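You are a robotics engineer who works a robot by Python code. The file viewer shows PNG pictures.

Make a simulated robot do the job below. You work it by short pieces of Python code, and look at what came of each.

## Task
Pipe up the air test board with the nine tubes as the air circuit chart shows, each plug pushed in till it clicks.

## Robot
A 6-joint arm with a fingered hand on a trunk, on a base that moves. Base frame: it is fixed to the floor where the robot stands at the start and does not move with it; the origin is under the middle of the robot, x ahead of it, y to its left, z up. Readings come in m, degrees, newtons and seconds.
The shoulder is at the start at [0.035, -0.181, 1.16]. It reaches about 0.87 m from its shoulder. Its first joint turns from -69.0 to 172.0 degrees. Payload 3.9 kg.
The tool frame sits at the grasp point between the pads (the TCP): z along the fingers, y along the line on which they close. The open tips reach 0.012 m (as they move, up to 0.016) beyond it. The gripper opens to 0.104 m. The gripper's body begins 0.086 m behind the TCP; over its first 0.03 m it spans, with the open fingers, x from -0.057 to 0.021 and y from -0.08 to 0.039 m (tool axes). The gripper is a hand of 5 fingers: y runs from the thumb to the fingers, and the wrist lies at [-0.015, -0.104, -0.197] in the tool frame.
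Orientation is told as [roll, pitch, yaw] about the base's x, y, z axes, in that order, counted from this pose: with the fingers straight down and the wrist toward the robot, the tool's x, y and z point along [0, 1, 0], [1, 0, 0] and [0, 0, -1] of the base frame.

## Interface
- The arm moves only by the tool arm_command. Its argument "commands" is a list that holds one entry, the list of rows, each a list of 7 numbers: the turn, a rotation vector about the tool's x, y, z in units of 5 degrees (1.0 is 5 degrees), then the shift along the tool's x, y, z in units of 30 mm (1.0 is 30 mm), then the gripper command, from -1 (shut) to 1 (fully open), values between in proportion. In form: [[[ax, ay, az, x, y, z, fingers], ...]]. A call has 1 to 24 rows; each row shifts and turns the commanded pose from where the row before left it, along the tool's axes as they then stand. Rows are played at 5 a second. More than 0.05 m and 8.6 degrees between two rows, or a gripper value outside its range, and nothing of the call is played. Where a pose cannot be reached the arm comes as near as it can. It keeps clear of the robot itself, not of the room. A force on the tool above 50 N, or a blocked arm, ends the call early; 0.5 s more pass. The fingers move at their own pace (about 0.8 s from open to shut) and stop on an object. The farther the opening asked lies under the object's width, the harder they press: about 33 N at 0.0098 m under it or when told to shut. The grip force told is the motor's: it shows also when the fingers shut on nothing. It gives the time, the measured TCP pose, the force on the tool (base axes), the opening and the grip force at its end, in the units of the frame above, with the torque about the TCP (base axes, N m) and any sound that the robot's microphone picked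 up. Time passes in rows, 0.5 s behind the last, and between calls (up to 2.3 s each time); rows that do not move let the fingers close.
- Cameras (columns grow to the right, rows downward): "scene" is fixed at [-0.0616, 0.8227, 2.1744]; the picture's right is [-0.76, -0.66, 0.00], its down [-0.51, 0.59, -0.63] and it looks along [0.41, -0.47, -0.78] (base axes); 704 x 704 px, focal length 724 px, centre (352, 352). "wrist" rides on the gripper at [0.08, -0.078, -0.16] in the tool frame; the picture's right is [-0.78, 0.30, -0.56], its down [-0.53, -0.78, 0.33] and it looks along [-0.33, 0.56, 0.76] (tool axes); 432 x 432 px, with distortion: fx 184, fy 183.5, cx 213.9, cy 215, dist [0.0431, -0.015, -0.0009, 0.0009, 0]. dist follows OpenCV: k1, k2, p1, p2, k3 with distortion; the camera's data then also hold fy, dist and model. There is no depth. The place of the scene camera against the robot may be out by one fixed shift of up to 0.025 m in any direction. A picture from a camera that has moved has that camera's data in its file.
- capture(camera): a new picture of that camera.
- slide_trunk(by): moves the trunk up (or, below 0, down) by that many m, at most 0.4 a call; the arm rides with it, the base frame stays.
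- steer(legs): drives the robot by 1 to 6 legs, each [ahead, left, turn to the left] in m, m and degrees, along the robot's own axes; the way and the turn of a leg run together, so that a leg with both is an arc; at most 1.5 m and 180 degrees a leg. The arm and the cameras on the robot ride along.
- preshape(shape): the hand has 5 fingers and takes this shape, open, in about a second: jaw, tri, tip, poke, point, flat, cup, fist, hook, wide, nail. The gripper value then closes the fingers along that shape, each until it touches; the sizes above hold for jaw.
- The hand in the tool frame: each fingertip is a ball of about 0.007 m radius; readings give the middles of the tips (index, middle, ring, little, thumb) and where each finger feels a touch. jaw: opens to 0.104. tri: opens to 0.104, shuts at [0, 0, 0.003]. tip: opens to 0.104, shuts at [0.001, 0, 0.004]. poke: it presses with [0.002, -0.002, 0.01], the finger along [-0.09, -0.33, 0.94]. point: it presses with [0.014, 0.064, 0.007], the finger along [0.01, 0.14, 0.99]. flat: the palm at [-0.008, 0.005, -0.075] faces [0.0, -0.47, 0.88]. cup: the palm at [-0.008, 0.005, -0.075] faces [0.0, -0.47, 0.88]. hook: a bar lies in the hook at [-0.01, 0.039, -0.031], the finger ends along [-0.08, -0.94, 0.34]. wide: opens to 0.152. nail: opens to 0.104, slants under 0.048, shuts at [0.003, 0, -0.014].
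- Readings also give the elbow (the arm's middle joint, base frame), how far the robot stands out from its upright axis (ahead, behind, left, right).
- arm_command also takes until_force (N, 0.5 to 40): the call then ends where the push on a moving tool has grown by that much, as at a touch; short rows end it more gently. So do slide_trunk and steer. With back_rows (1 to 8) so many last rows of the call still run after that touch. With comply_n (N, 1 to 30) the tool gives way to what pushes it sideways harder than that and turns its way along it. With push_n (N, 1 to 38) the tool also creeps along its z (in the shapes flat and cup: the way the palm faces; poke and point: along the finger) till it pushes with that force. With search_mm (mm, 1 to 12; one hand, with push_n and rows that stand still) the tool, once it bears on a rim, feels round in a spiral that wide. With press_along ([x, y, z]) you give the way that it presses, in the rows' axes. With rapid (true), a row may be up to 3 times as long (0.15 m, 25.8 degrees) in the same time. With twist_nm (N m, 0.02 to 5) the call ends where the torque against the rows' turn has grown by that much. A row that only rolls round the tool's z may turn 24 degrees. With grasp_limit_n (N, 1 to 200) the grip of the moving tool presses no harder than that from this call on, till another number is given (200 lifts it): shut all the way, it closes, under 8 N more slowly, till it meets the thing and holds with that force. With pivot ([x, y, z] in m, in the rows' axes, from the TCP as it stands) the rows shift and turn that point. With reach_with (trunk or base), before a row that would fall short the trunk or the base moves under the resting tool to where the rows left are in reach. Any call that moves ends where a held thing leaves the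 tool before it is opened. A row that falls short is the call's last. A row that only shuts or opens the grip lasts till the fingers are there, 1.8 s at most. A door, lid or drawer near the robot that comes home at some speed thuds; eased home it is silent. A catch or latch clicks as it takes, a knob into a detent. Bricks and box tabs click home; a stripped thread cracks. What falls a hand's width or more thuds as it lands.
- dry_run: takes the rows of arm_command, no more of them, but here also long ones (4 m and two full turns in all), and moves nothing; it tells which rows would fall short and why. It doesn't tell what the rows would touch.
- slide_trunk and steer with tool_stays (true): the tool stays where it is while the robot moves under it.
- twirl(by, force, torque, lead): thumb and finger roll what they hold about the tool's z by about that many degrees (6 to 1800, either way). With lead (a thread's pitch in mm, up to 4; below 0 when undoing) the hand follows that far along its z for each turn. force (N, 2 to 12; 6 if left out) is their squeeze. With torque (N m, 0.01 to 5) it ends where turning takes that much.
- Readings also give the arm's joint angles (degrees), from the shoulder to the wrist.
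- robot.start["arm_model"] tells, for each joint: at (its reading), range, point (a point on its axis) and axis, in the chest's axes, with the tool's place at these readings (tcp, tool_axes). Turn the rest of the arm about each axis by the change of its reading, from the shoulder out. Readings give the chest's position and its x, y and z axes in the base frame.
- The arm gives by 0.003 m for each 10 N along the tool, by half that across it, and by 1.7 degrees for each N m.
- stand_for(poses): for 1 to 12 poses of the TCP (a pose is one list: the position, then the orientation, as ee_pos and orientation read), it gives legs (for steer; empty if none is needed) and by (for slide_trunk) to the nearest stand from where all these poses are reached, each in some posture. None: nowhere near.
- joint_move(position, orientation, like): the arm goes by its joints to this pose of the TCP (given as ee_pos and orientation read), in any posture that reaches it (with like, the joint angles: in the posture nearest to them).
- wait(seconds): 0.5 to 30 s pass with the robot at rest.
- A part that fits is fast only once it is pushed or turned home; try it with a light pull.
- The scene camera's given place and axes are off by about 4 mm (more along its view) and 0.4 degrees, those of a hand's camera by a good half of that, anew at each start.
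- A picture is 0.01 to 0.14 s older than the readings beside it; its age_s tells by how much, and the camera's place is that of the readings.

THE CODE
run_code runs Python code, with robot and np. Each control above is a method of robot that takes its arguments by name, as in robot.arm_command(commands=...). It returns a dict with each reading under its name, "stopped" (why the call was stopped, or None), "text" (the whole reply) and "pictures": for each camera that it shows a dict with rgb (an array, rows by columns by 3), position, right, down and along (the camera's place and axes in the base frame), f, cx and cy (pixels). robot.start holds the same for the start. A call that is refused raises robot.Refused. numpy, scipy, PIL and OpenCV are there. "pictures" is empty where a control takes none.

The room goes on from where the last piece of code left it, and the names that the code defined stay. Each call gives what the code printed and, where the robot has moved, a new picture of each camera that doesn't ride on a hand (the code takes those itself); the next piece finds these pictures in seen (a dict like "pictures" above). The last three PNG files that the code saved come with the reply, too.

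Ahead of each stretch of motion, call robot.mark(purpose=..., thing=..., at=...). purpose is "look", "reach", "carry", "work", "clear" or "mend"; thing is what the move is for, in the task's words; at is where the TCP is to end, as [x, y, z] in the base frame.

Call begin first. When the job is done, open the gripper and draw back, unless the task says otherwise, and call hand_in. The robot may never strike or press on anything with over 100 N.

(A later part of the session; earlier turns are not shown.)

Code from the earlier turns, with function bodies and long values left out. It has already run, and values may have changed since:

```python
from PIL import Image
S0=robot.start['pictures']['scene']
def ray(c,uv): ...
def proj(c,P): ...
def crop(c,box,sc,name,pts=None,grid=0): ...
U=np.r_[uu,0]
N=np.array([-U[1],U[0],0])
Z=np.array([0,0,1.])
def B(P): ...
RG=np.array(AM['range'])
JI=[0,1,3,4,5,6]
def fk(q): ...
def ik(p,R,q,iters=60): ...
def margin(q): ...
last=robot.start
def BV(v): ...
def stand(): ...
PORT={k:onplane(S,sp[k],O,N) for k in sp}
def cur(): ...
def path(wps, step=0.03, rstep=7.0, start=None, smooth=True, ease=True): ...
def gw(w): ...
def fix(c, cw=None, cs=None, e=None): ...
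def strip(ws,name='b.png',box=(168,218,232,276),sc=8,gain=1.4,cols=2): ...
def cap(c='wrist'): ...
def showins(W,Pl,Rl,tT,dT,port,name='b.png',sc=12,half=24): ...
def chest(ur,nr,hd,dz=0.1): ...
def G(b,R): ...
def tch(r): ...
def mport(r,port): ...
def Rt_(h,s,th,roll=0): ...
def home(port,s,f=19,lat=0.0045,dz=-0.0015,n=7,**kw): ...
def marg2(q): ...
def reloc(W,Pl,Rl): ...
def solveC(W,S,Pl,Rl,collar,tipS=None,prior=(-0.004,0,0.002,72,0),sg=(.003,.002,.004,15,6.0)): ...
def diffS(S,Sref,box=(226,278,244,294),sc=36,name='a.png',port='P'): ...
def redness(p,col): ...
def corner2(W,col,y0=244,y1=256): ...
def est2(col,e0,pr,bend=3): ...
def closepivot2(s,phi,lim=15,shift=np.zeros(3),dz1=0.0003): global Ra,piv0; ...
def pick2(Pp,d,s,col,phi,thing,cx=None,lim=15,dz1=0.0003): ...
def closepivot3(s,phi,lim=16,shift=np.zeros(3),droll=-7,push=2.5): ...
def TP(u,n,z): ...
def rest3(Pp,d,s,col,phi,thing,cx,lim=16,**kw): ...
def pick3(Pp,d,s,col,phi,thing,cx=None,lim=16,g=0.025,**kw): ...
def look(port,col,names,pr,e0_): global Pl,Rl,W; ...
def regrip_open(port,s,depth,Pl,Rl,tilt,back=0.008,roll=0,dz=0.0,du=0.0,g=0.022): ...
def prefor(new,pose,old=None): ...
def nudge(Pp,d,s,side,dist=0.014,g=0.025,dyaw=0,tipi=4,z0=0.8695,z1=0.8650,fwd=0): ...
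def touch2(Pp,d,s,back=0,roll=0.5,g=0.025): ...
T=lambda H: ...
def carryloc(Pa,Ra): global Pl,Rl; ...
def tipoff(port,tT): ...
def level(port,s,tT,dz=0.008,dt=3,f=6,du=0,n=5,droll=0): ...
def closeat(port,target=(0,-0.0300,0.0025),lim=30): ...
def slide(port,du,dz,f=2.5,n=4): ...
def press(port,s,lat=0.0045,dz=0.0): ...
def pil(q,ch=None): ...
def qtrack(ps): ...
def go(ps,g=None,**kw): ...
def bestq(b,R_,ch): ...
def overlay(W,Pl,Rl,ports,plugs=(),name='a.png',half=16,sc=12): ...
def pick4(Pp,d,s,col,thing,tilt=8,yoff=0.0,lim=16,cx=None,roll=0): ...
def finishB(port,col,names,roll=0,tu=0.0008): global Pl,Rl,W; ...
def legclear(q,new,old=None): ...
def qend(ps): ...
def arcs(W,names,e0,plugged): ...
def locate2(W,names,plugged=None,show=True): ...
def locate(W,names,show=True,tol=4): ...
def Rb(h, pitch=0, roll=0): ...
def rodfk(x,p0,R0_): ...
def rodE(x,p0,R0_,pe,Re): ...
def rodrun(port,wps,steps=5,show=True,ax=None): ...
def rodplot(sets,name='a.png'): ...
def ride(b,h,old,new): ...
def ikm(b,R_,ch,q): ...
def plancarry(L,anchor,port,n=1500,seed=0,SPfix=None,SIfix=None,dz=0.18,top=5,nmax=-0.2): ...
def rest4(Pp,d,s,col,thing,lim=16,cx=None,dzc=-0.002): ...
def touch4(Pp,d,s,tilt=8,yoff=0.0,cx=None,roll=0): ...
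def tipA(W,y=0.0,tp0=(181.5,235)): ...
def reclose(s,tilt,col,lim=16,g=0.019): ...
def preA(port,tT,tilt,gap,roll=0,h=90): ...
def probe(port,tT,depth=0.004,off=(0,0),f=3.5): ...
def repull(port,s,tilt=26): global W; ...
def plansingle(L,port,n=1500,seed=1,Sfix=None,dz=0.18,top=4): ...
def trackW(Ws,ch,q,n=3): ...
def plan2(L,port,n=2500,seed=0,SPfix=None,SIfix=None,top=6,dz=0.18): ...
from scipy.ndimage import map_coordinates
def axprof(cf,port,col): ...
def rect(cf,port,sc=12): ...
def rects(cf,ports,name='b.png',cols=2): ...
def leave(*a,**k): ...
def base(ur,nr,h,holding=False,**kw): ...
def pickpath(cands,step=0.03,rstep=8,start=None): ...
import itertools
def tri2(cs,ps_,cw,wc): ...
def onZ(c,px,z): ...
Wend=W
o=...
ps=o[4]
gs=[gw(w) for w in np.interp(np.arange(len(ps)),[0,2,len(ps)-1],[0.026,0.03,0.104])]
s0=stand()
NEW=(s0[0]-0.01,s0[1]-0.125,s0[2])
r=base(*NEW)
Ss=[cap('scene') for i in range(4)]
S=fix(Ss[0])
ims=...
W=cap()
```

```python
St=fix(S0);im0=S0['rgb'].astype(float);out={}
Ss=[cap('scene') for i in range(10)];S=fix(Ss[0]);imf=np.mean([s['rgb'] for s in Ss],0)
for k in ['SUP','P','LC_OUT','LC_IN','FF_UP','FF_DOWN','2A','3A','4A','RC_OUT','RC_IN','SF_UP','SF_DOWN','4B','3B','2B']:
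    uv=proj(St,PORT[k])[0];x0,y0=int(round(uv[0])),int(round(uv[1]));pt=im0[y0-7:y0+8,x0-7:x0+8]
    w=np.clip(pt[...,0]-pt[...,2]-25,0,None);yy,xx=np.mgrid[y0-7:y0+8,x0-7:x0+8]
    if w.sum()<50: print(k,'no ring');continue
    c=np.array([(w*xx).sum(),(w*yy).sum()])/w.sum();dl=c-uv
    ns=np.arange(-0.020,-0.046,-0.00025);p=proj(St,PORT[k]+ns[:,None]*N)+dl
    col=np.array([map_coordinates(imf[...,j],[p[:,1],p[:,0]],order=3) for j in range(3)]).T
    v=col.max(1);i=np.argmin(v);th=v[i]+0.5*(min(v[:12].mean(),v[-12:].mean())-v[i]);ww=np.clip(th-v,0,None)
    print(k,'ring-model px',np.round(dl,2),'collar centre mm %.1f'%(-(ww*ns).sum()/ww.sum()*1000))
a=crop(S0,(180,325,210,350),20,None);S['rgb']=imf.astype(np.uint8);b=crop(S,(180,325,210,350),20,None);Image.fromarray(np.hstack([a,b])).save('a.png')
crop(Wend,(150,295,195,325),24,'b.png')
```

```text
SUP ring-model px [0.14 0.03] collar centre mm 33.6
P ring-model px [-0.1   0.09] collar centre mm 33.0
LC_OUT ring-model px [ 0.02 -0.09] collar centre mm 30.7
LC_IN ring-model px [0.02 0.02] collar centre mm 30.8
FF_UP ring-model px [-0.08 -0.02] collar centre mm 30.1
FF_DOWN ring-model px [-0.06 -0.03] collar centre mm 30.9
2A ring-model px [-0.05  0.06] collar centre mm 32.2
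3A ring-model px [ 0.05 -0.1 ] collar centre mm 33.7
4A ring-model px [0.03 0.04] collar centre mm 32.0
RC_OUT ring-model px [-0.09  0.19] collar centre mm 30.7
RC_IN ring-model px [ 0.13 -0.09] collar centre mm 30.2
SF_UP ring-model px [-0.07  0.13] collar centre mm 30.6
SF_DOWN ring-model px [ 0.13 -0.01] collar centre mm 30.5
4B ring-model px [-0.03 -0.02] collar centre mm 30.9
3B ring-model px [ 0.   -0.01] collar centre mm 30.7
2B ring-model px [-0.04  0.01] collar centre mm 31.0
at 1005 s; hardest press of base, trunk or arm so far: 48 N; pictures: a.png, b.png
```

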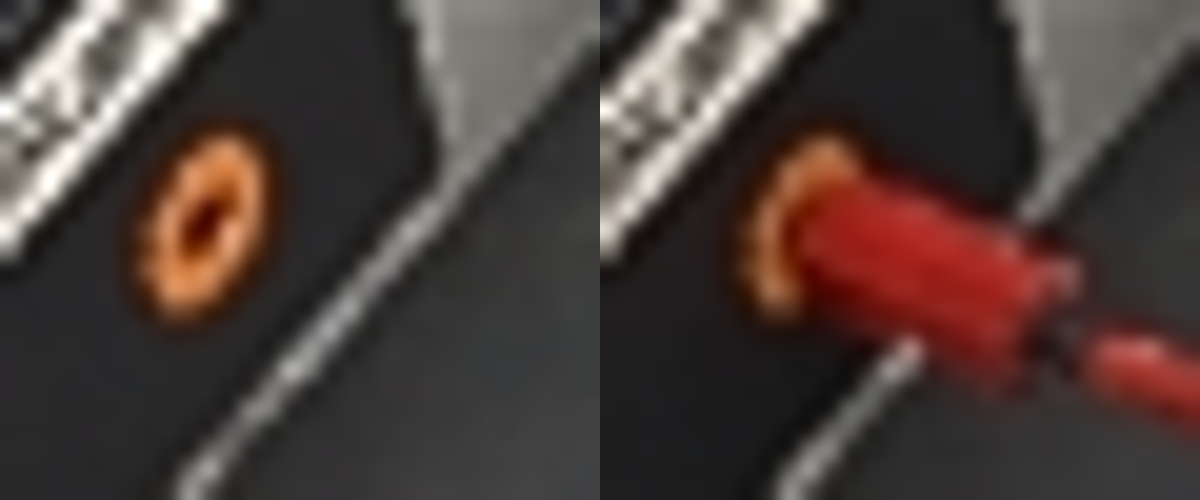

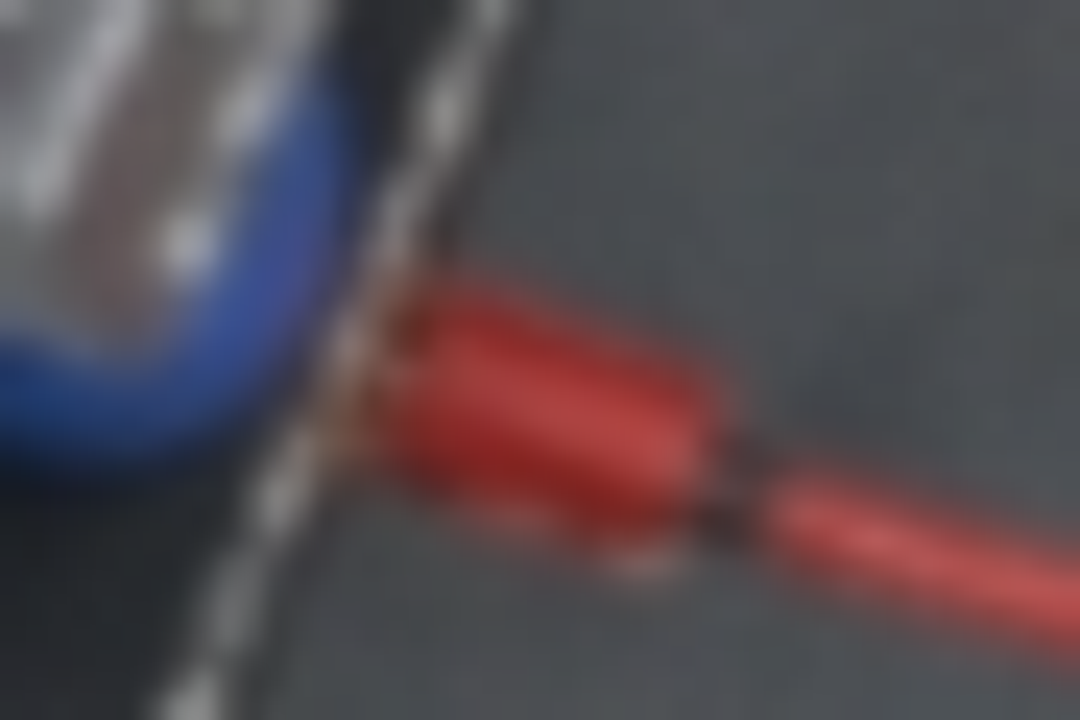

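```python
pics=[]
def scan(name,o,depth=0):
    if isinstance(o,dict):
        if 'rgb' in o and 'tcp' in o: pics.append((name,o));return
        if depth<2:
            for k,v in list(o.items()): scan(name+'[%s]'%(k,),v,depth+1)
    elif isinstance(o,(list,tuple)) and depth<3 and len(o)<200:
        for i,v in enumerate(o): scan(name+'[%d]'%i,v,depth+1)
for k,v in list(globals().items()):
    if k not in ('pics','__builtins__'): scan(k,v)
ids=set()
for nm,p in pics:
    if id(p['rgb']) in ids: continue
    ids.add(id(p['rgb']));o=B(p['position']);inf=[]
    for k in ('P','SUP'):
        uv=proj(p,PORT[k]-0.015*N)[0];dist=np.linalg.norm(p['position']-PORT[k])
        if 0<uv[0]<432 and 0<uv[1]<432 and dist<0.36 and (PORT[k]-p['position'])@np.array(p['along'])>0:
            inf.append((k,round(dist,2),np.round(uv).astype(int).tolist(),p['rgb'][int(uv[1]),int(uv[0])].tolist()))
    if inf: print(nm,np.round(B(p['tcp']),3),inf)
print(len(pics))
```

```text
VIEWS[3][0] [-0.2   -0.097  0.99 ] [('P', np.float64(0.31), [304, 226], [201, 208, 205]), ('SUP', np.float64(0.29), [189, 215], [33, 35, 37])]
VIEWS[4][0] [-0.239 -0.048  0.892] [('P', np.float64(0.25), [410, 203], [111, 111, 115]), ('SUP', np.float64(0.19), [215, 187], [27, 30, 34])]
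VIEWS[5][0] [-0.23  -0.039  0.864] [('SUP', np.float64(0.16), [203, 167], [28, 31, 35])]
VIEWS[6][0] [-0.233 -0.053  0.901] [('P', np.float64(0.24), [397, 204], [100, 99, 102]), ('SUP', np.float64(0.19), [208, 190], [28, 29, 32])]
VIEWS[7][0] [-0.234 -0.08   0.909] [('P', np.float64(0.25), [400, 196], [87, 86, 90]), ('SUP', np.float64(0.21), [215, 177], [26, 28, 31])]
VIEWS[8][0] [-0.202 -0.089  1.067] [('SUP', np.float64(0.33), [160, 272], [65, 68, 71])]
VIEWS[9][0] [-0.196 -0.041  1.114] [('SUP', np.float64(0.35), [188, 312], [69, 71, 73])]
W5 [ 0.109 -0.023  0.932] [('P', np.float64(0.32), [259, 151], [97, 92, 92])]
W6 [ 0.113 -0.018  0.992] [('P', np.float64(0.34), [223, 153], [91, 80, 79])]
W7 [ 0.112 -0.024  0.936] [('P', np.float64(0.33), [256, 153], [109, 91, 82])]
W8 [-0.233 -0.049  0.863] [('SUP', np.float64(0.15), [207, 163], [30, 32, 35])]
W9 [-0.233 -0.051  0.89 ] [('SUP', np.float64(0.17), [209, 185], [27, 30, 34])]
W12 [-0.279 -0.072  0.891] [('P', np.float64(0.29), [425, 174], [100, 100, 105]), ('SUP', np.float64(0.19), [254, 171], [29, 31, 33])]
Wn [-0.221 -0.101  0.949] [('P', np.float64(0.31), [240, 148], [99, 98, 101]), ('SUP', np.float64(0.24), [147, 213], [63, 66, 68])]
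Wg [-0.291 -0.073  0.899] [('P', np.float64(0.31), [352, 101], [106, 106, 110]), ('SUP', np.float64(0.21), [222, 163], [36, 39, 42])]
Wd1 [-0.292 -0.091  0.866] [('P', np.float64(0.31), [430, 126], [100, 99, 102]), ('SUP', np.float64(0.2), [264, 131], [31, 34, 38])]
Wd2 [-0.292 -0.09   0.87 ] [('P', np.float64(0.31), [427, 130], [109, 108, 110]), ('SUP', np.float64(0.2), [263, 136], [35, 38, 43])]
We1 [-0.306 -0.091  0.897] [('SUP', np.float64(0.22), [290, 174], [32, 34, 37])]
We2 [-0.295 -0.094  0.897] [('P', np.float64(0.34), [397, 186], [102, 102, 105]), ('SUP', np.float64(0.22), [272, 166], [33, 36, 40])]
We3 [-0.296 -0.093  0.87 ] [('P', np.float64(0.33), [425, 173], [105, 103, 106]), ('SUP', np.float64(0.21), [287, 147], [39, 41, 46])]
W_ [-0.297 -0.091  0.863] [('SUP', np.float64(0.22), [311, 167], [37, 40, 42])]
Wz [ 0.015 -0.032  0.919] [('P', np.float64(0.23), [289, 229], [146, 149, 144])]
55
at 1005 s; hardest press of base, trunk or arm so far: 48 N; pictures: none, as the robot has not moved
```

```python
def onU(c,px,u):
    o,dd=ray(c,px);return B(o+dd*(u-B(o)[0])/(dd@U))
print('card top right',onU(S,(121,310),-.3495),'LC knob',onU(S,(149,296),-.29),'FF knob',onU(S,(140,256),-.29))
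for t in (26,32,38):
    R_=Rt_(90,1,t);p=PORT['SUP']-0.0255*N+0.003*Z
    print(t,'cam',np.round(B(p+R_@np.array([.08,-.078,-.16])),3),'wrist',np.round(B(p+R_@np.array([-.015,-.104,-.197])),3),bestq((-.241,-.02,.949),R_,chest(*stand(),.18))[0],[ (s_,round(bestq((-.241,-.02,.949),R_,chest(*s_,.18))[0])) for s_ in ((-.534,-.755,9),(-.52,-.735,9),(-.50,-.73,12))])
print([ (dz,round(bestq((-.241,-.02,.949),Rt_(90,1,30),chest(*stand(),dz))[0])) for dz in (.18,.12,.06,0)])
```

```text
card top right [-0.3495  0.0535  1.1098] LC knob [-0.29    0.032   1.1051] FF knob [-0.29    0.0231  1.2186]
26 cam [-0.319 -0.024  1.131] wrist [-0.345 -0.125  1.122] -99 [((-0.534, -0.755, 9), -11), ((-0.52, -0.735, 9), 7), ((-0.5, -0.73, 12), 15)]
32 cam [-0.319 -0.042  1.13 ] wrist [-0.345 -0.143  1.111] -99 [((-0.534, -0.755, 9), 1), ((-0.52, -0.735, 9), 13), ((-0.5, -0.73, 12), 17)]
38 cam [-0.319 -0.061  1.127] wrist [-0.345 -0.159  1.098] -12.002126437439633 [((-0.534, -0.755, 9), 8), ((-0.52, -0.735, 9), 16), ((-0.5, -0.73, 12), 17)]
[(0.18, -99), (0.12, -4), (0.06, 8), (0, 13)]
at 1005 s; hardest press of base, trunk or arm so far: 48 N; pictures: none, as the robot has not moved
```

```python
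robot.mark(purpose='reach',thing='red tube plug at SUPPLY',at=(PORT['SUP']-0.026*N+0.003*Z).tolist())
r=base(-.495,-.733,12.0);assert not r['stopped']
R_=Rt_(90,1,30);Pt=PORT['SUP']-0.034*N+0.028*Z
o=pickpath([[(-.268,-.15,z1,h1,t1),(Pt-0.03*N+0.012*Z-0.003*U,Rt_(96,1,31)),(Pt,R_)] for z1,h1,t1 in itertools.product((1.06,),(116,124),(28,33))],step=0.025,rstep=7)
assert o[0]>=8
ps=o[4];gs=[gw(w) for w in np.interp(np.arange(len(ps)),[0,4],[0.08,0.026])]
r=go(ps,gs);tch(r)
W=cap();cf=fix(W);rects(cf,['SUP','P','LC_OUT','1B'])
Image.fromarray(W['rgb']).resize((1080,1080),Image.BICUBIC).save('a.png')
```

```text
t 1006.3 B [-0.2613 -0.191   1.1525] o [34.0, 0.1, -13.6] F(u,n,z) [-0.7 -1.  -0.4] w 0.1003 ff 0.0 q [  5  57 130  37 -76  85] | stop: None {'hardest press of base, trunk or arm so far': '48 N', 'stops so far': 3}
stand [-0.4934 -0.7357 12.1323]
(15, 0.427, 13) [(-0.268, -0.15, 1.06, 116, 28)] 13
(15, 0.422, 13) [(-0.268, -0.15, 1.06, 116, 33)] 13
(15, 0.425, 13) [(-0.268, -0.15, 1.06, 124, 33)] 12
t 1010.0 B [-0.2448 -0.0329  0.9769] o [30.1, 0.0, -76.3] F(u,n,z) [-0.8 -0.2  0.3] w 0.0268 ff 0.1 q [ 40   4  54 -40 -76 114] | stop: None {"joints allow a turn about the tool's z of": [50.0, -200.0], 'hardest press of base, trunk or arm so far': '48 N', 'stops so far': 3}
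   tips [[8.7, 20.0, 4.5], [-9.2, 19.7, 4.2], [-0.1, -21.2, 3.7]] touch [None, None, None]
at 1010 s; hardest press of base, trunk or arm so far: 48 N; pictures: scene, b.png, a.png
```

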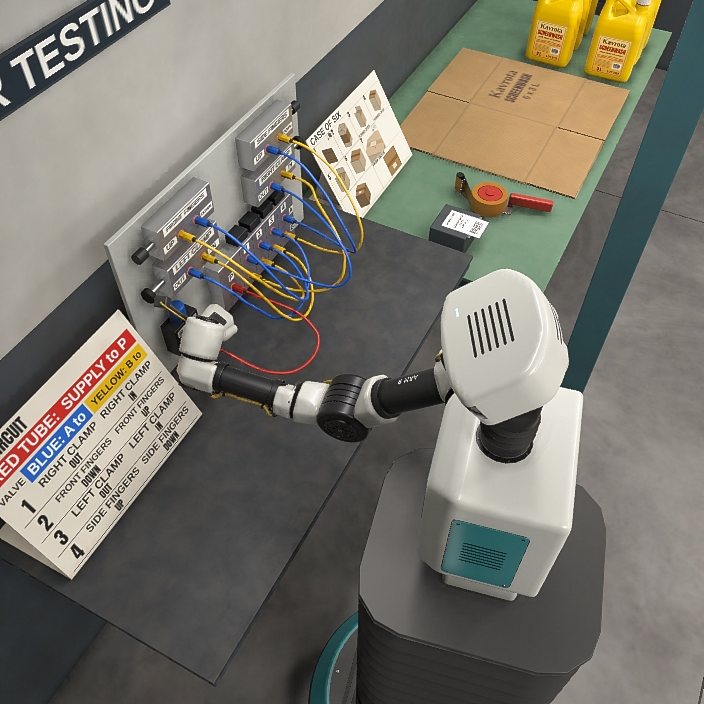

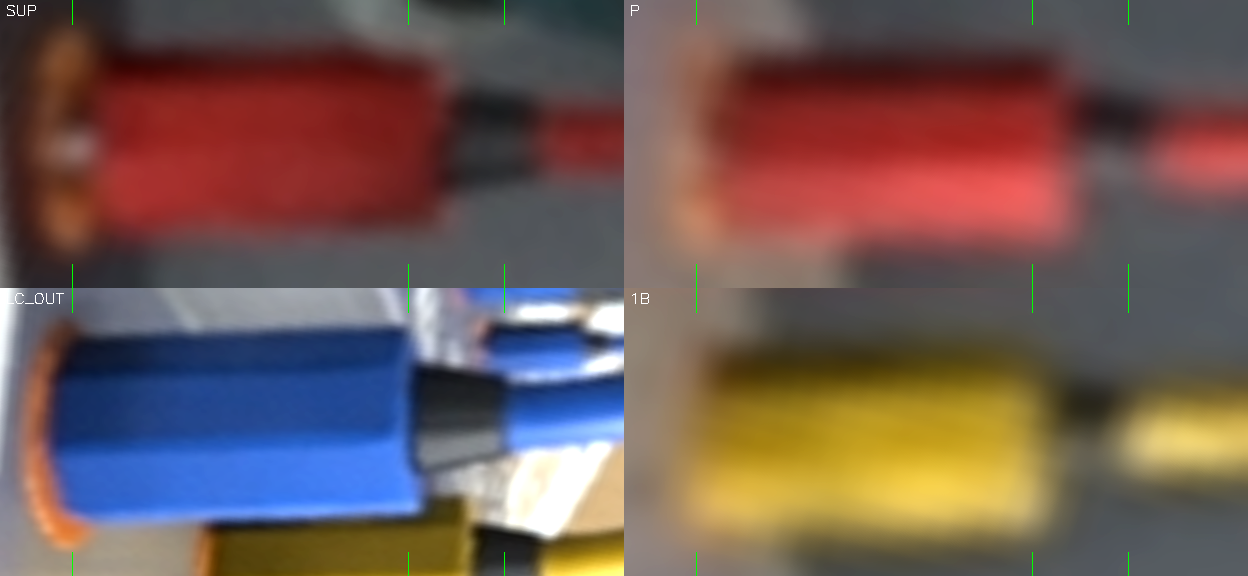

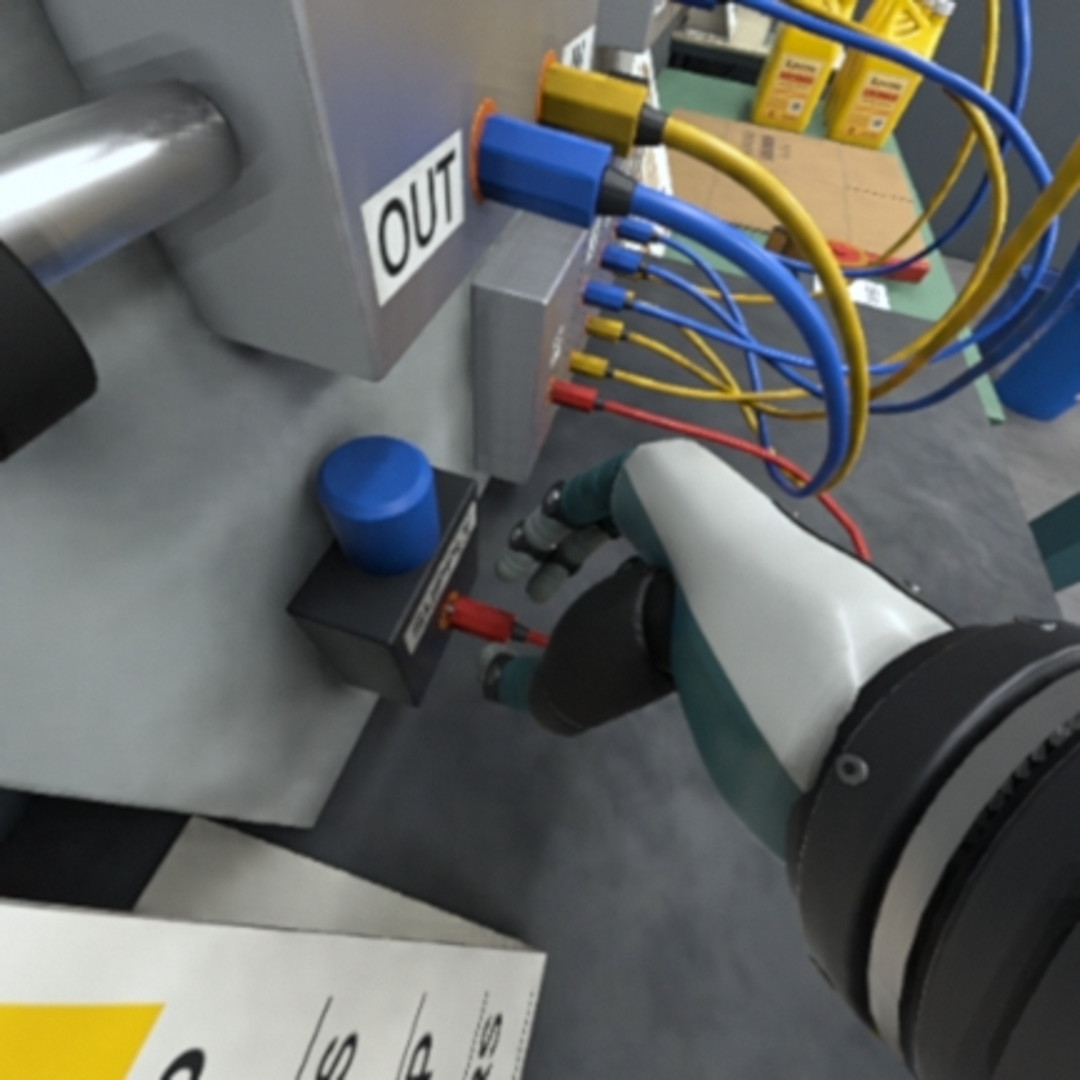

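```python
R_=Rt_(90,1,28);Pt=PORT['SUP']-0.026*N+0.0035*Z
r=go(path([(Pt+0.014*Z-0.001*N,R_),(Pt,R_)],step=0.008,rstep=4,ease=False),gw(0.026));mport(r,'SUP')
W=cap();Pl,Rl=cur()
tT_=Rl.T@(PORT['SUP']+0.011*N-Pl);showins(W,Pl,Rl,tT_,Rl.T@N,'SUP',half=32,sc=9)
```

```text
t 1011.2 B [-0.2402 -0.0263  0.9531] o [27.9, 0.0, -76.3] F(u,n,z) [ 0.1 -0.8  0. ] w 0.0268 ff 0.1 q [ 42   5  46 -40 -72 116] | stop: None {"joints allow a turn about the tool's z of": [30.0, -180.0], 'hardest press of base, trunk or arm so far': '48 N', 'stops so far': 3}
   tcp-port [  0.4 -26.3   4.4] M_port [-0.01  0.    0.01] o [27.9, 0.0, -76.3] t 1011.2 heard None
at 1011 s; hardest press of base, trunk or arm so far: 48 N; pictures: scene, b.png
```

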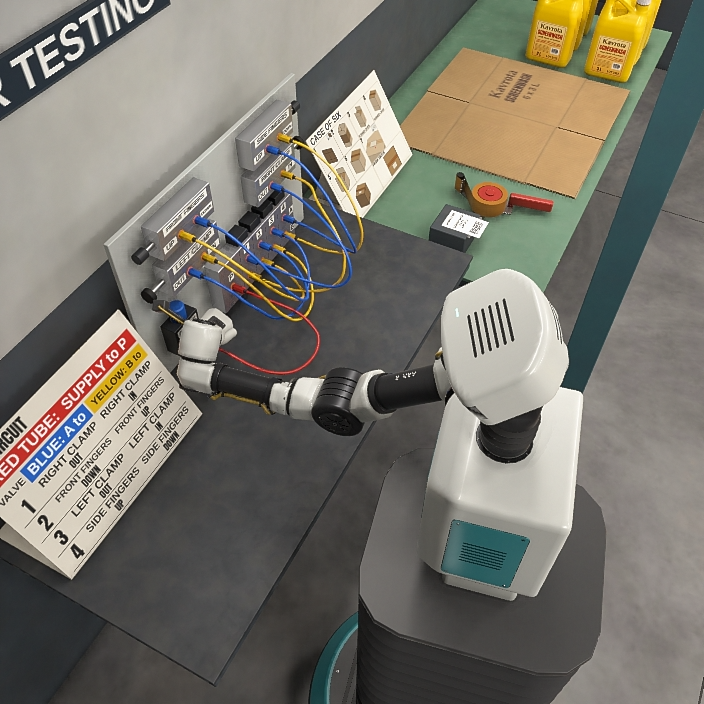

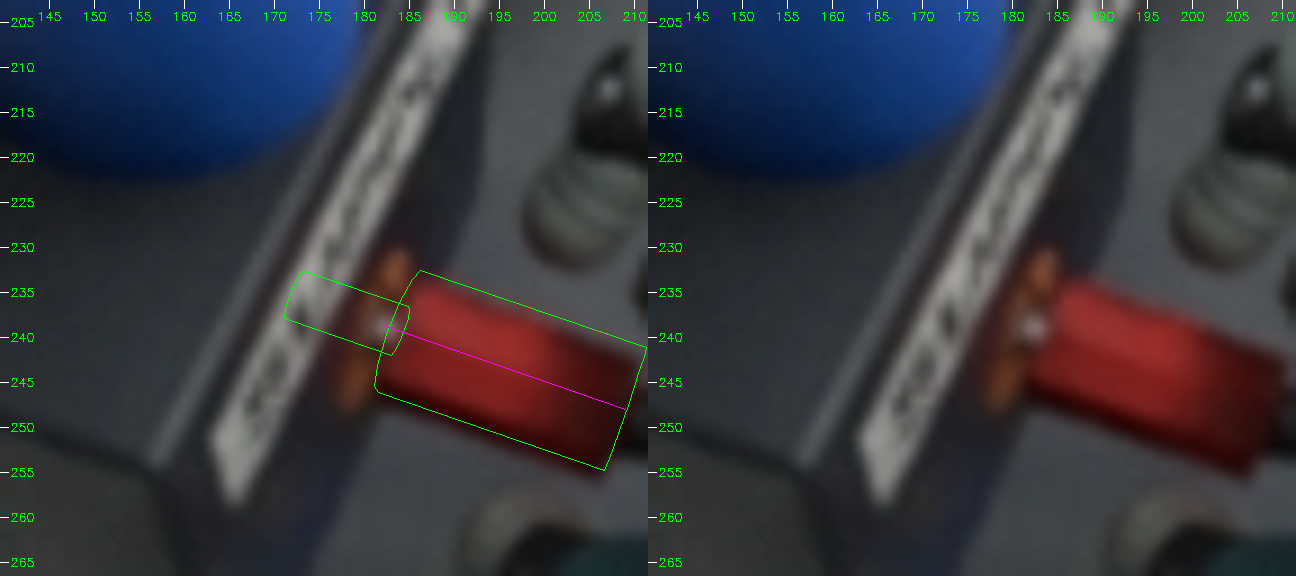

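```python
robot.mark(purpose='work',thing='red tube plug at SUPPLY: press fully home',at=(PORT['SUP']-0.021*N+0.003*Z).tolist())
r=closeat('SUP',(-0.0006,-0.0250,0.0030))
W1=cap()
r=home('SUP',1,f=23,lat=0.003,dz=-0.0005,n=7)
W2=cap();strip([W1,W2],box=(168,218,232,276),gain=1.8)
```

```text
close z 0.9515 w 5.4 ff 30.0 F [ 2.1 -0.4  0.3]  
   tips [[10.2, 10.2, 4.7], [-6.9, 10.3, 4.2], [0.5, -13.3, 2.3]] touch [[0.9, -3.9, 0.0], [-0.1, -4.2, -0.5], [0.5, 4.3, 1.1]]
   tcp-port [  2.3 -27.4   2.8] M_port [-0.01  0.02 -0.05] o [27.9, -0.1, -76.4] t 1012.9 heard None
home z 0.9502 w 5.0 ff 30.1 F [  5.1 -19.4   1.6]  
   tips [[10.2, 10.2, 4.7], [-8.5, 9.3, 3.8], [-1.7, -12.6, 2.5]] touch [[0.0, -4.2, 0.5], [2.9, -2.9, -2.6], [-1.3, 4.8, -1.3]]
   tcp-port [  2.4 -19.3   1.5] M_port [ 0.11  0.03 -0.16] o [27.5, -0.1, -77.0] t 1014.6 heard None
at 1015 s; hardest press of base, trunk or arm so far: 48 N; pictures: scene, b.png
```

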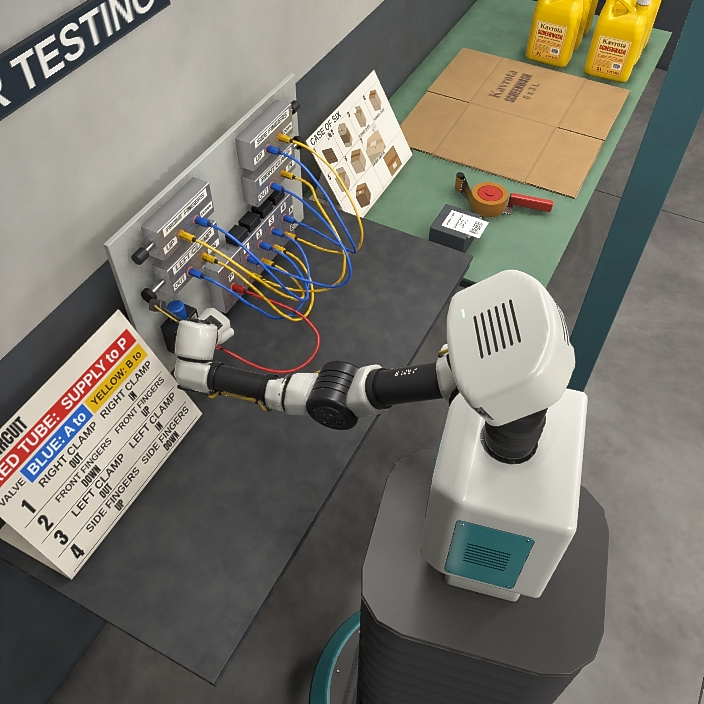

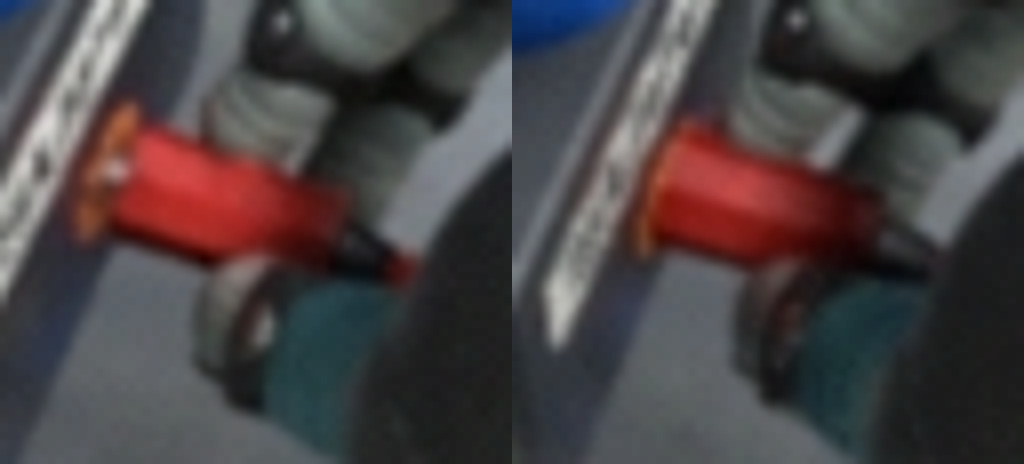

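```python
def dens(a,n=120):
    a=np.array(a,float);return np.array([np.interp(np.linspace(0,len(a)-1,n),np.arange(len(a)),a[:,i]) for i in (0,1)]).T
sc_=lambda a:(np.array(a,float)+.5)/4.5-.5+[150,115];wr_=lambda a:(np.array(a,float)+.5)/2.5-.5
print(B(cf['tcp']))
TB={}
for k,(sp,wp) in {'LC_OUT':([(245,732),(300,760),(370,800),(440,850),(510,890),(570,912)],[(635,198),(700,225),(760,270),(810,330),(835,400),(830,460),(800,490)]),
 'LC_IN':([(305,662),(370,705),(440,765),(500,820),(560,878),(620,915)],[(665,125),(730,160),(790,215),(835,290),(860,380),(855,450),(830,485)]),
 'red':([(440,797),(540,838),(590,852),(700,910),(745,965),(760,1020)],[(600,405),(680,425),(750,448),(810,480),(850,525),(868,560)])}.items():
    t=tri2(S,sc_(sp),cf,dens(wr_(wp)));print(k,t);TB[k]=np.array([x[1] for x in t if x[0]<4])
for ro in (-30,30):
    R_=Rt_(90,1,28,ro);print(ro,np.round(BV(R_@np.array([-.015,-.104,-.197])),3))
```

```text
[-0.245  -0.033   0.9775]
LC_OUT [(np.float64(0.2), [-0.197, -0.038, 1.109]), (np.float64(0.2), [-0.195, -0.065, 1.101]), (np.float64(0.3), [-0.186, -0.095, 1.081]), (np.float64(0.4), [-0.174, -0.121, 1.049]), (np.float64(0.3), [-0.15, -0.14, 1.009]), (np.float64(0.1), [-0.123, -0.154, 0.973])]
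LC_IN [(np.float64(0.4), [-0.147, -0.036, 1.109]), (np.float64(0.4), [-0.148, -0.072, 1.1]), (np.float64(0.3), [-0.148, -0.107, 1.076]), (np.float64(0.3), [-0.142, -0.134, 1.047]), (np.float64(0.2), [-0.132, -0.157, 1.008]), (np.float64(1.9), [-0.109, -0.174, 0.967])]
red [(np.float64(0.3), [-0.069, -0.04, 0.95]), (np.float64(0.2), [-0.07, -0.102, 0.951]), (np.float64(0.2), [-0.06, -0.125, 0.942]), (np.float64(0.3), [-0.056, -0.186, 0.926]), (np.float64(0.1), [-0.067, -0.218, 0.911]), (np.float64(0.1), [-0.089, -0.239, 0.902])]
-30 [-0.174 -0.106  0.093]
30 [-0.007 -0.106  0.197]
at 1015 s; hardest press of base, trunk or arm so far: 48 N; pictures: none, as the robot has not moved
```

```python
r=last;P,R=cur();F=BV(np.array(r['wrist_force']));v=(U*F[0]*0.0008+N*F[1]*0.00052+Z*F[2]*0.0005)
robot.mark(purpose='clear',thing='red tube plug at SUPPLY',at=(PORT['SUP']-0.04*N+0.03*Z).tolist())
ps=[(P+0.5*v,R),(P+0.9*v,R),(P+v,R),(P+v+0.002*Z,R),(P+v+0.014*Z-0.005*N,R),(P+v+0.030*Z-0.016*N,R)]
r=go(ps,[-1,-1]+[gw(0.026)]*4);tch(r)
Ws=[cap() for i in range(8)];cf=fix(Ws[0]);cf['rgb']=np.mean([w['rgb'] for w in Ws],0).astype(np.uint8)
rects(cf,['SUP','P','1A','1B','2A','2B','3A','LC_OUT'])
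```

```text
t 1016.8 B [-0.2394 -0.0382  0.9822] o [28.0, -0.2, -76.0] F(u,n,z) [0.8 0.5 0.6] w 0.0272 ff 0.0 q [ 40   5  56 -39 -78 111] | stop: None {"joints allow a turn about the tool's z of": [50.0, -200.0], 'hardest press of base, trunk or arm so far': '48 N', 'stops so far': 3}
   tips [[8.2, 20.4, 4.2], [-8.7, 20.5, 2.8], [0.0, -20.6, 3.8]] touch [None, None, None]
at 1017 s; hardest press of base, trunk or arm so far: 48 N; pictures: scene, b.png
```

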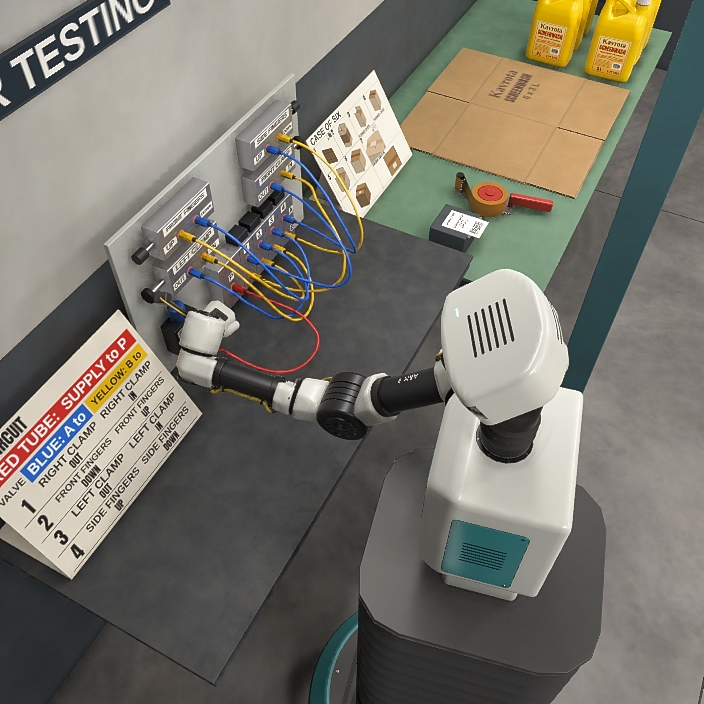

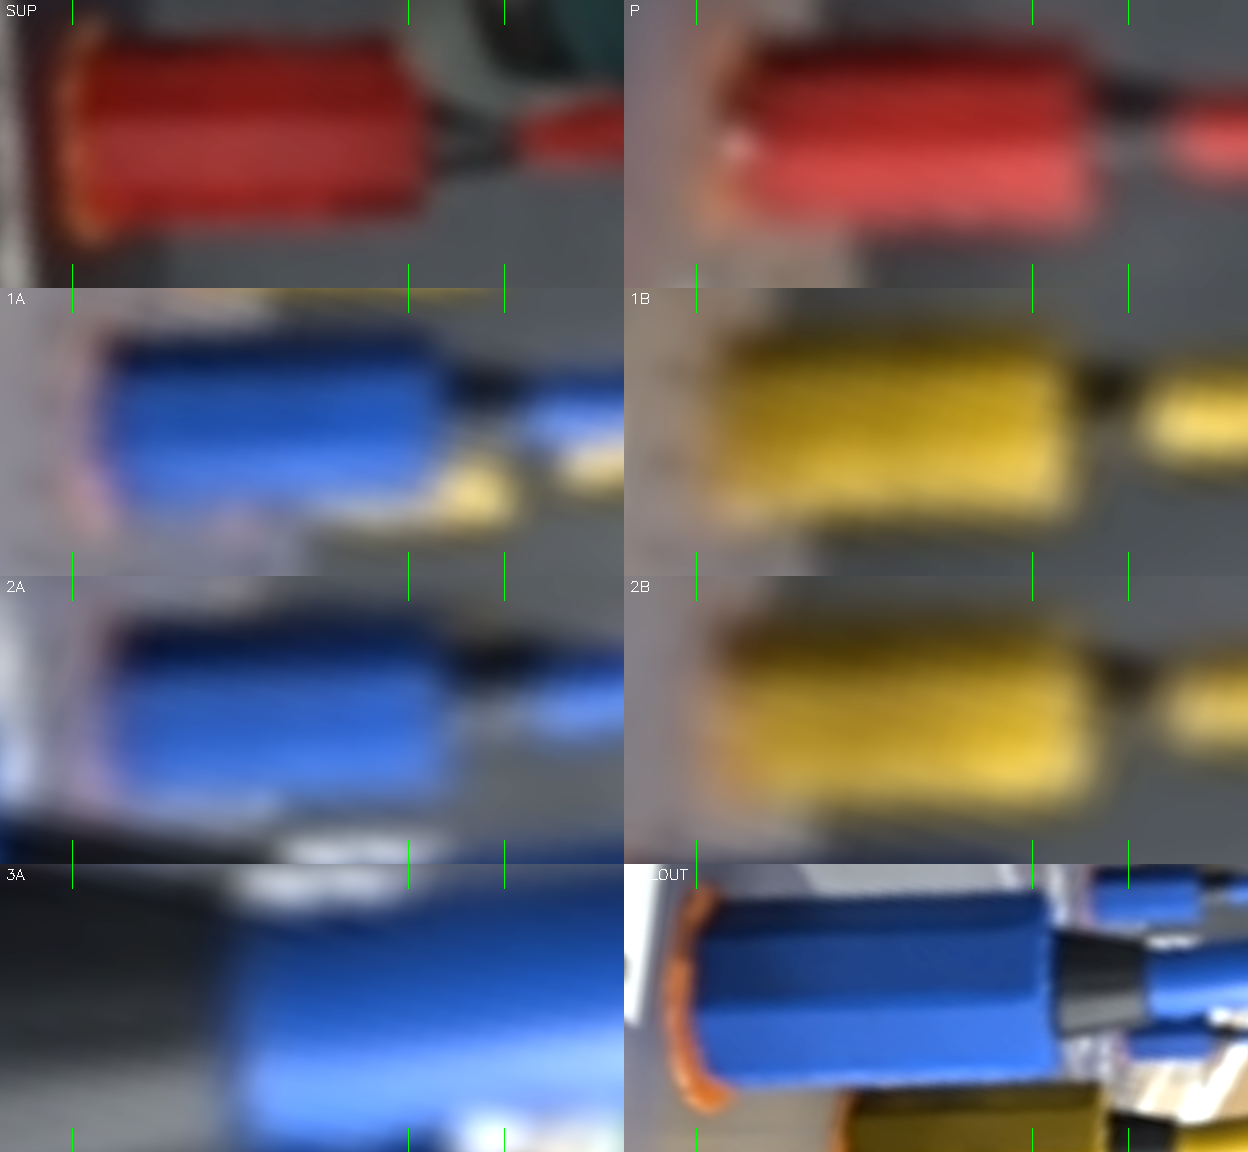

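```python
TB['LC_OUT']=np.r_[TB['LC_OUT'],[[-.085,-.16,.93],[-.04,-.16,.905]]];TB['LC_IN']=np.r_[TB['LC_IN'],[[-.075,-.18,.925],[-.03,-.175,.90]]]
TB['redS']=np.array([[-.241,0,.949],[-.24,-.04,.947],[-.235,-.10,.93],[-.22,-.17,.905],[-.18,-.225,.895]])
TB['1A']=np.array([[0,0,.983],[0,-.04,.983],[.005,-.1,.975]]);TB['1B']=np.array([[0,0,.928],[0,-.04,.928],[.005,-.1,.925]])
TB['LCp']=np.array([[-.195,0,1.109],[-.195,-.036,1.109]])
TBd={k:dens(v,30) for k,v in TB.items()}
HS=[((8,14,2),8),((-9,14,2),8),((10,28,-17),9),((-9,28,-17),9),((10,38,-42),10),((-9,38,-42),10),((-28,30,-55),11),((-45,26,-60),11),((-28,0,-66),9),((-40,0,-70),9),
    ((8,24,-85),14),((-12,24,-85),14),((-42,22,-88),14),((0,-16,2),9),((0,-32,-20),11),((2,-42,-55),17),((0,-40,-90),22),((-36,-10,-105),22),((-2,-5,-105),24),((-34,-45,-120),24),((-4,-50,-125),26),
    ((-15,-65,-140),40),((-15,-85,-168),43),((-15,-104,-197),45),((80,-78,-160),21),((50,-88,-172),10)]
HC=np.array([h[0] for h in HS])/1000;HR=np.array([h[1] for h in HS])/1000
BOX={'valve':((-.10,0,.9),(.195,.04,1.025)),'sup':((-.268,0,.905),(-.212,.04,.995)),'knob':((-.257,.004,.99),(-.225,.036,1.035)),'LC':((-.232,0,1.085),(-.108,.04,1.16)),'LCk':((-.31,.004,1.095),(-.232,.04,1.14)),'back':((-.33,.04,.85),(.3,.06,1.3)),'table':((-1,-1,.8),(1,1,.85))}
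Mb=np.array([U,N,Z])
def clear(p,R_):
    X=B(p)+(HC@R_.T)@Mb.T;o={}
    for k,(a,b) in BOX.items(): o[k]=float((np.linalg.norm(np.maximum(np.maximum(np.array(a)-X,X-np.array(b)),0),axis=1)-HR).min())
    for k,t in TBd.items():
        if k!='red': o[k]=float((np.linalg.norm(X[:,None]-t[None],axis=2)-HR[:,None]).min()-(.008 if k in('LCp','1A','1B') else .003))
    return o
q_=np.array(last['joint angles'],float);chn=(np.array(last['chest position']),np.array(last['chest axes']).T)
for ro,t,h in itertools.product((-20,-30,-40,-50),(20,25,30),(90,)):
    R_=Rt_(h,1,t,ro);p=PORT['P']-0.0235*N-R_@np.array([0,-.0005,.0037]);c=clear(p,R_)
    ms=[]
    for s_ in (tuple(stand()),(-.40,-.733,12),(-.33,-.733,12),(-.36,-.733,22)):
        ch=chest(*s_,.18);q,e=ik(ch[1].T@(p-ch[0]),ch[1].T@R_,q_,120);ms.append((int(margin(q)) if e<1e-3 else -99))
    print(ro,t,{k:round(v*1000) for k,v in c.items() if v<0.02},ms,np.round(q[JI]))
```

```text
Traceback (most recent call last):
  File "code496", line 20, in <module>
    R_=Rt_(h,1,t,ro);p=PORT['P']-0.0235*N-R_@np.array([0,-.0005,.0037]);c=clear(p,R_)
                                                                          ~~~~~^^^^^^
  File "code496", line 16, in clear
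    if k!='red': o[k]=float((np.linalg.norm(X[:,None]-t[None],axis=2)-HR[:,None]).min()-(.008 if k in('LCp','1A','1B') else .003))
                                            ~~~~~~~~~^~~~~~~~
ValueError: operands could not be broadcast together with shapes (26,1,3) (1,30,2)
at 1017 s; hardest press of base, trunk or arm so far: 48 N; pictures: none, as the robot has not moved
```

```python
def dens(a,n=120):
    a=np.array(a,float);return np.array([np.interp(np.linspace(0,len(a)-1,n),np.arange(len(a)),a[:,i]) for i in range(a.shape[1])]).T
TBd={k:dens(v,30) for k,v in TB.items()}
print('now',{k:round(v*1000) for k,v in clear(*cur()).items() if v<0.04})
for ro,t,h in itertools.product((-20,-30,-40,-50),(20,25,30),(90,)):
    R_=Rt_(h,1,t,ro);p=PORT['P']-0.0235*N-R_@np.array([0,-.0005,.0037]);c=clear(p,R_)
    ms=[]
    for s_ in (tuple(stand()),(-.40,-.733,12),(-.33,-.733,12),(-.36,-.733,22)):
        ch=chest(*s_,.18);q,e=ik(ch[1].T@(p-ch[0]),ch[1].T@R_,q_,120);ms.append((int(margin(q)) if e<1e-3 else -99))
    print(ro,t,{k:round(v*1000) for k,v in c.items() if v<0.02},ms,np.round(q[JI]))
```

```text
now {'sup': 22, 'knob': 27, 'LCk': 31, 'LC_OUT': 23, 'redS': 22}
-20 20 {'valve': 9, 'LC': -17, 'LCk': 8, 'LC_OUT': -26, 'LC_IN': -1, 'LCp': -12} [-99, -5, -10, 14] [ 41.  14.  40. -50. -79. 117.]
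-20 25 {'valve': 9, 'LC': -1, 'LCk': 15, 'LC_OUT': -26, 'LC_IN': -4, 'LCp': -12} [-3, 4, 1, 20] [ 36.  15.  45. -50. -76. 119.]
-20 30 {'valve': 9, 'LC': 15, 'LC_OUT': -27, 'LC_IN': -7, 'LCp': -12} [4, 10, 8, 24] [ 33.  15.  50. -52. -74. 123.]
-30 20 {'valve': 9, 'knob': 14, 'LC': -5, 'LCk': 6, 'LC_OUT': -3} [-99, -99, -99, 3] [ 43.  13.  29. -62. -78. 123.]
-30 25 {'valve': 9, 'LC': 4, 'LCk': 14, 'LC_OUT': -8, 'LC_IN': 17} [-21, -8, -20, 11] [ 38.  13.  36. -63. -76. 125.]
-30 30 {'valve': 9, 'LC': 18, 'LC_OUT': -12, 'LC_IN': 13} [-6, 0, -4, 16] [ 34.  13.  41. -64. -73. 128.]
-40 20 {'valve': 9, 'knob': -11, 'LC_OUT': 16} [-99, -99, -99, -16] [ 50.  12.   9. -75. -78. 135.]
-40 25 {'valve': 9, 'knob': 4, 'LC_OUT': 11} [-99, -99, -99, -2] [ 42.  12.  23. -75. -77. 133.]
-40 30 {'valve': 9, 'knob': 19, 'LC_OUT': 6, 'LC_IN': 20} [-99, -99, -99, 4] [ 37.  13.  30. -76. -74. 135.]
-50 20 {'valve': 9, 'sup': -7, 'knob': -13, 'redS': 8} [-99, -99, -99, -99] [ 62.  11.   2. -89. -80. 153.]
-50 25 {'valve': 9, 'sup': 3, 'knob': 3, 'LC_OUT': 16, 'redS': 7} [-99, -99, -99, -99] [ 54.  12.   2. -90. -79. 150.]
-50 30 {'valve': 9, 'sup': 18, 'knob': 19, 'LC_OUT': 12, 'redS': 6} [-99, -99, -99, -15] [ 45.  12.  10. -89. -77. 146.]
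at 1017 s; hardest press of base, trunk or arm so far: 48 N; pictures: none, as the robot has not moved
```

```python
def poseP(ro,t,off=(0,0,0),h=90):
    R_=Rt_(h,1,t,ro);return PORT['P']-0.0235*N+off[0]*U+off[1]*N+off[2]*Z-R_@np.array([0,-.0005,.0037]),R_
res=[]
for dz,s_ in itertools.product((.18,.10,.04,-.02),[tuple(np.round(stand(),3))]+list(itertools.product((-.46,-.41,-.36),(-.733,),(12,20,28)))):
    ch=chest(*s_,dz);p,R_=poseP(-40,30,(0,.006,0));q,e=ik(ch[1].T@(p-ch[0]),ch[1].T@R_,q_,150)
    if e>1e-3: continue
    pts=[B(ch[0]+ch[1]@x) for x in fk(q)[2]]
    res.append((int(margin(q)),dz,s_,np.round(q[JI]).astype(int).tolist(),np.round(pts[2],2).tolist(),np.round(pts[4],2).tolist(),round(pil(q,ch)[0],2)))
res.sort(key=lambda x:-x[0]);print(*res[:14],sep='\n');print([x for x in res if x[2][0]<-.48]);print(RG[JI])
```

```text
(37, -0.02, (-0.46, -0.733, 20), [37, 25, 64, -58, -77, 99], [-0.23, -0.42, 0.92], [-0.26, -0.13, 1.01], 0.6)
(35, -0.02, (-0.41, -0.733, 20), [39, 19, 64, -63, -80, 98], [-0.22, -0.42, 0.92], [-0.26, -0.13, 1.01], 0.56)
(34, 0.04, (-0.46, -0.733, 28), [24, 35, 65, -50, -81, 109], [-0.21, -0.43, 0.97], [-0.26, -0.13, 1.01], 0.6)
(32, 0.04, (-0.46, -0.733, 20), [34, 24, 57, -61, -74, 108], [-0.24, -0.43, 0.97], [-0.26, -0.13, 1.01], 0.6)
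(32, 0.04, (-0.41, -0.733, 20), [36, 18, 57, -66, -77, 108], [-0.22, -0.43, 0.96], [-0.26, -0.13, 1.01], 0.56)
(32, -0.02, (-0.36, -0.733, 20), [41, 13, 62, -69, -82, 99], [-0.2, -0.42, 0.92], [-0.26, -0.13, 1.01], 0.51)
(31, 0.1, (-0.46, -0.733, 28), [24, 31, 56, -54, -76, 118], [-0.22, -0.43, 1.02], [-0.26, -0.13, 1.01], 0.6)
(31, 0.1, (-0.41, -0.733, 28), [26, 26, 56, -59, -79, 117], [-0.2, -0.43, 1.01], [-0.26, -0.13, 1.01], 0.57)
(31, 0.04, (-0.41, -0.733, 28), [27, 28, 66, -56, -83, 108], [-0.19, -0.42, 0.96], [-0.26, -0.13, 1.01], 0.57)
(30, 0.1, (-0.36, -0.733, 28), [29, 21, 55, -64, -82, 117], [-0.19, -0.43, 1.01], [-0.26, -0.13, 1.01], 0.52)
(30, 0.04, (-0.36, -0.733, 20), [38, 13, 56, -71, -80, 108], [-0.2, -0.43, 0.96], [-0.26, -0.13, 1.01], 0.51)
(30, -0.02, (-0.46, -0.733, 28), [27, 37, 72, -46, -85, 101], [-0.2, -0.42, 0.92], [-0.26, -0.13, 1.01], 0.59)
(29, 0.04, (-0.36, -0.733, 28), [30, 22, 64, -62, -85, 107], [-0.18, -0.42, 0.95], [-0.26, -0.13, 1.01], 0.52)
(29, -0.02, (-0.46, -0.733, 12), [45, 15, 55, -67, -72, 100], [-0.26, -0.43, 0.93], [-0.26, -0.13, 1.01], 0.59)
[(27, -0.02, (np.float64(-0.493), np.float64(-0.736), np.float64(12.132)), [45, 18, 53, -65, -69, 101], [-0.27, -0.43, 0.94], [-0.26, -0.13, 1.01], 0.62), (20, 0.04, (np.float64(-0.493), np.float64(-0.736), np.float64(12.132)), [43, 18, 45, -69, -66, 111], [-0.27, -0.43, 0.99], [-0.26, -0.13, 1.01], 0.62), (7, 0.1, (np.float64(-0.493), np.float64(-0.736), np.float64(12.132)), [43, 17, 33, -75, -63, 124], [-0.28, -0.43, 1.05], [-0.26, -0.13, 1.01], 0.62)]
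[[ -66.  170.]
 [ -23.  147.]
 [   2.  144.]
 [-164.  164.]
 [-115.  115.]
 [-172.  172.]]
at 1017 s; hardest press of base, trunk or arm so far: 48 N; pictures: none, as the robot has not moved
```

```python
rng=np.random.default_rng(0);P,R=cur();pe=poseP(-40,30);ph=(pe[0]-pe[1]@np.array([0,0,.028])-0.005*N,pe[1]);bestp=None
for i in range(500):
    w1=(rng.uniform(-.24,-.20),rng.uniform(-.07,-.04),rng.uniform(.965,1.0),rng.uniform(-25,-5),rng.uniform(26,36))
    w2=(rng.uniform(-.19,-.13),rng.uniform(-.06,-.03),rng.uniform(.95,.99),rng.uniform(-42,-28),rng.uniform(24,34))
    wps=[G(w[:3],Rt_(90,1,w[4],w[3])) for w in (w1,w2)]+[ph]
    ps=path(wps,step=0.016,rstep=5);cs=[clear(*p) for p in ps]
    hard=min(v for c in cs for k,v in c.items() if k in BOX or k=='LCp');soft=min(v for c in cs for k,v in c.items() if k not in BOX)
    sc=min(hard-0.008,soft+0.004)
    if bestp is None or sc>bestp[0]: bestp=(sc,hard,soft,w1,w2,wps,cs)
print(np.round(bestp[1:3],3),np.round(bestp[3],3),np.round(bestp[4],3))
for c in bestp[6]: print({k:round(v*1000) for k,v in c.items() if v<0.02})
```

```text
[ 0.023 -0.012] [ -0.203  -0.044   0.969 -19.358  35.046] [ -0.134  -0.031   0.95  -37.178  28.384]
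{}
{'LC_OUT': 20, 'redS': 16}
{'LC_OUT': 18, 'redS': 14}
{'LC_OUT': 15, 'redS': 15}
{'LC_OUT': 13, 'redS': 18}
{'LC_OUT': 5, 'redS': 18}
{'LC_OUT': 1}
{'LC_OUT': 1}
{'LC_OUT': 5}
{'LC_OUT': 1, 'LC_IN': 14}
{'LC_OUT': -11, 'LC_IN': 11}
{'LC_OUT': -12, 'LC_IN': -2}
{'LC_OUT': -8, 'LC_IN': -7}
at 1017 s; hardest press of base, trunk or arm so far: 48 N; pictures: none, as the robot has not moved
```

```python
ph=poseP(-40,29,(-.014,0,.007));bestp=None
for i in range(600):
    w1=(rng.uniform(-.24,-.19),rng.uniform(-.06,-.035),rng.uniform(.962,.99),rng.uniform(-25,-5),rng.uniform(24,34))
    w2=(rng.uniform(-.17,-.12),rng.uniform(-.04,-.024),rng.uniform(.945,.97),rng.uniform(-42,-28),rng.uniform(24,33))
    wps=[G(w[:3],Rt_(90,1,w[4],w[3])) for w in (w1,w2)]+[ph]
    ps=path(wps,step=0.016,rstep=5);cs=[clear(*p) for p in ps]
    hard=min(v for c in cs for k,v in c.items() if (k in BOX and k!='valve') or k=='LCp');soft=min(v for c in cs for k,v in c.items() if k not in BOX)
    sc=min(hard-0.010,soft+0.002)
    if bestp is None or sc>bestp[0]: bestp=(sc,hard,soft,w1,w2,wps,cs)
print(np.round(bestp[1:3],3),np.round(bestp[3],3),np.round(bestp[4],3))
for c in bestp[6]: print({k:round(v*1000) for k,v in c.items() if v<0.02})
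```

```text
[0.018 0.006] [ -0.223  -0.052   0.971 -11.199  28.548] [ -0.141  -0.024   0.951 -41.053  26.111]
{}
{'redS': 16}
{'LC_OUT': 19, 'redS': 12}
{'LC_OUT': 17, 'redS': 14}
{'LC_OUT': 11, 'redS': 14}
{'LC_OUT': 9, 'redS': 16}
{'LC_OUT': 9, 'redS': 17}
{'LC_OUT': 11, 'redS': 15}
{'LC_OUT': 14}
{'valve': 15, 'LC_OUT': 13}
{'valve': 10, 'LC_OUT': 6}
{'valve': 9, 'knob': 18, 'LC_OUT': 6, 'LC_IN': 18}
{'valve': 9, 'knob': 18, 'LC_OUT': 7, 'LC_IN': 16}
at 1017 s; hardest press of base, trunk or arm so far: 48 N; pictures: none, as the robot has not moved
```

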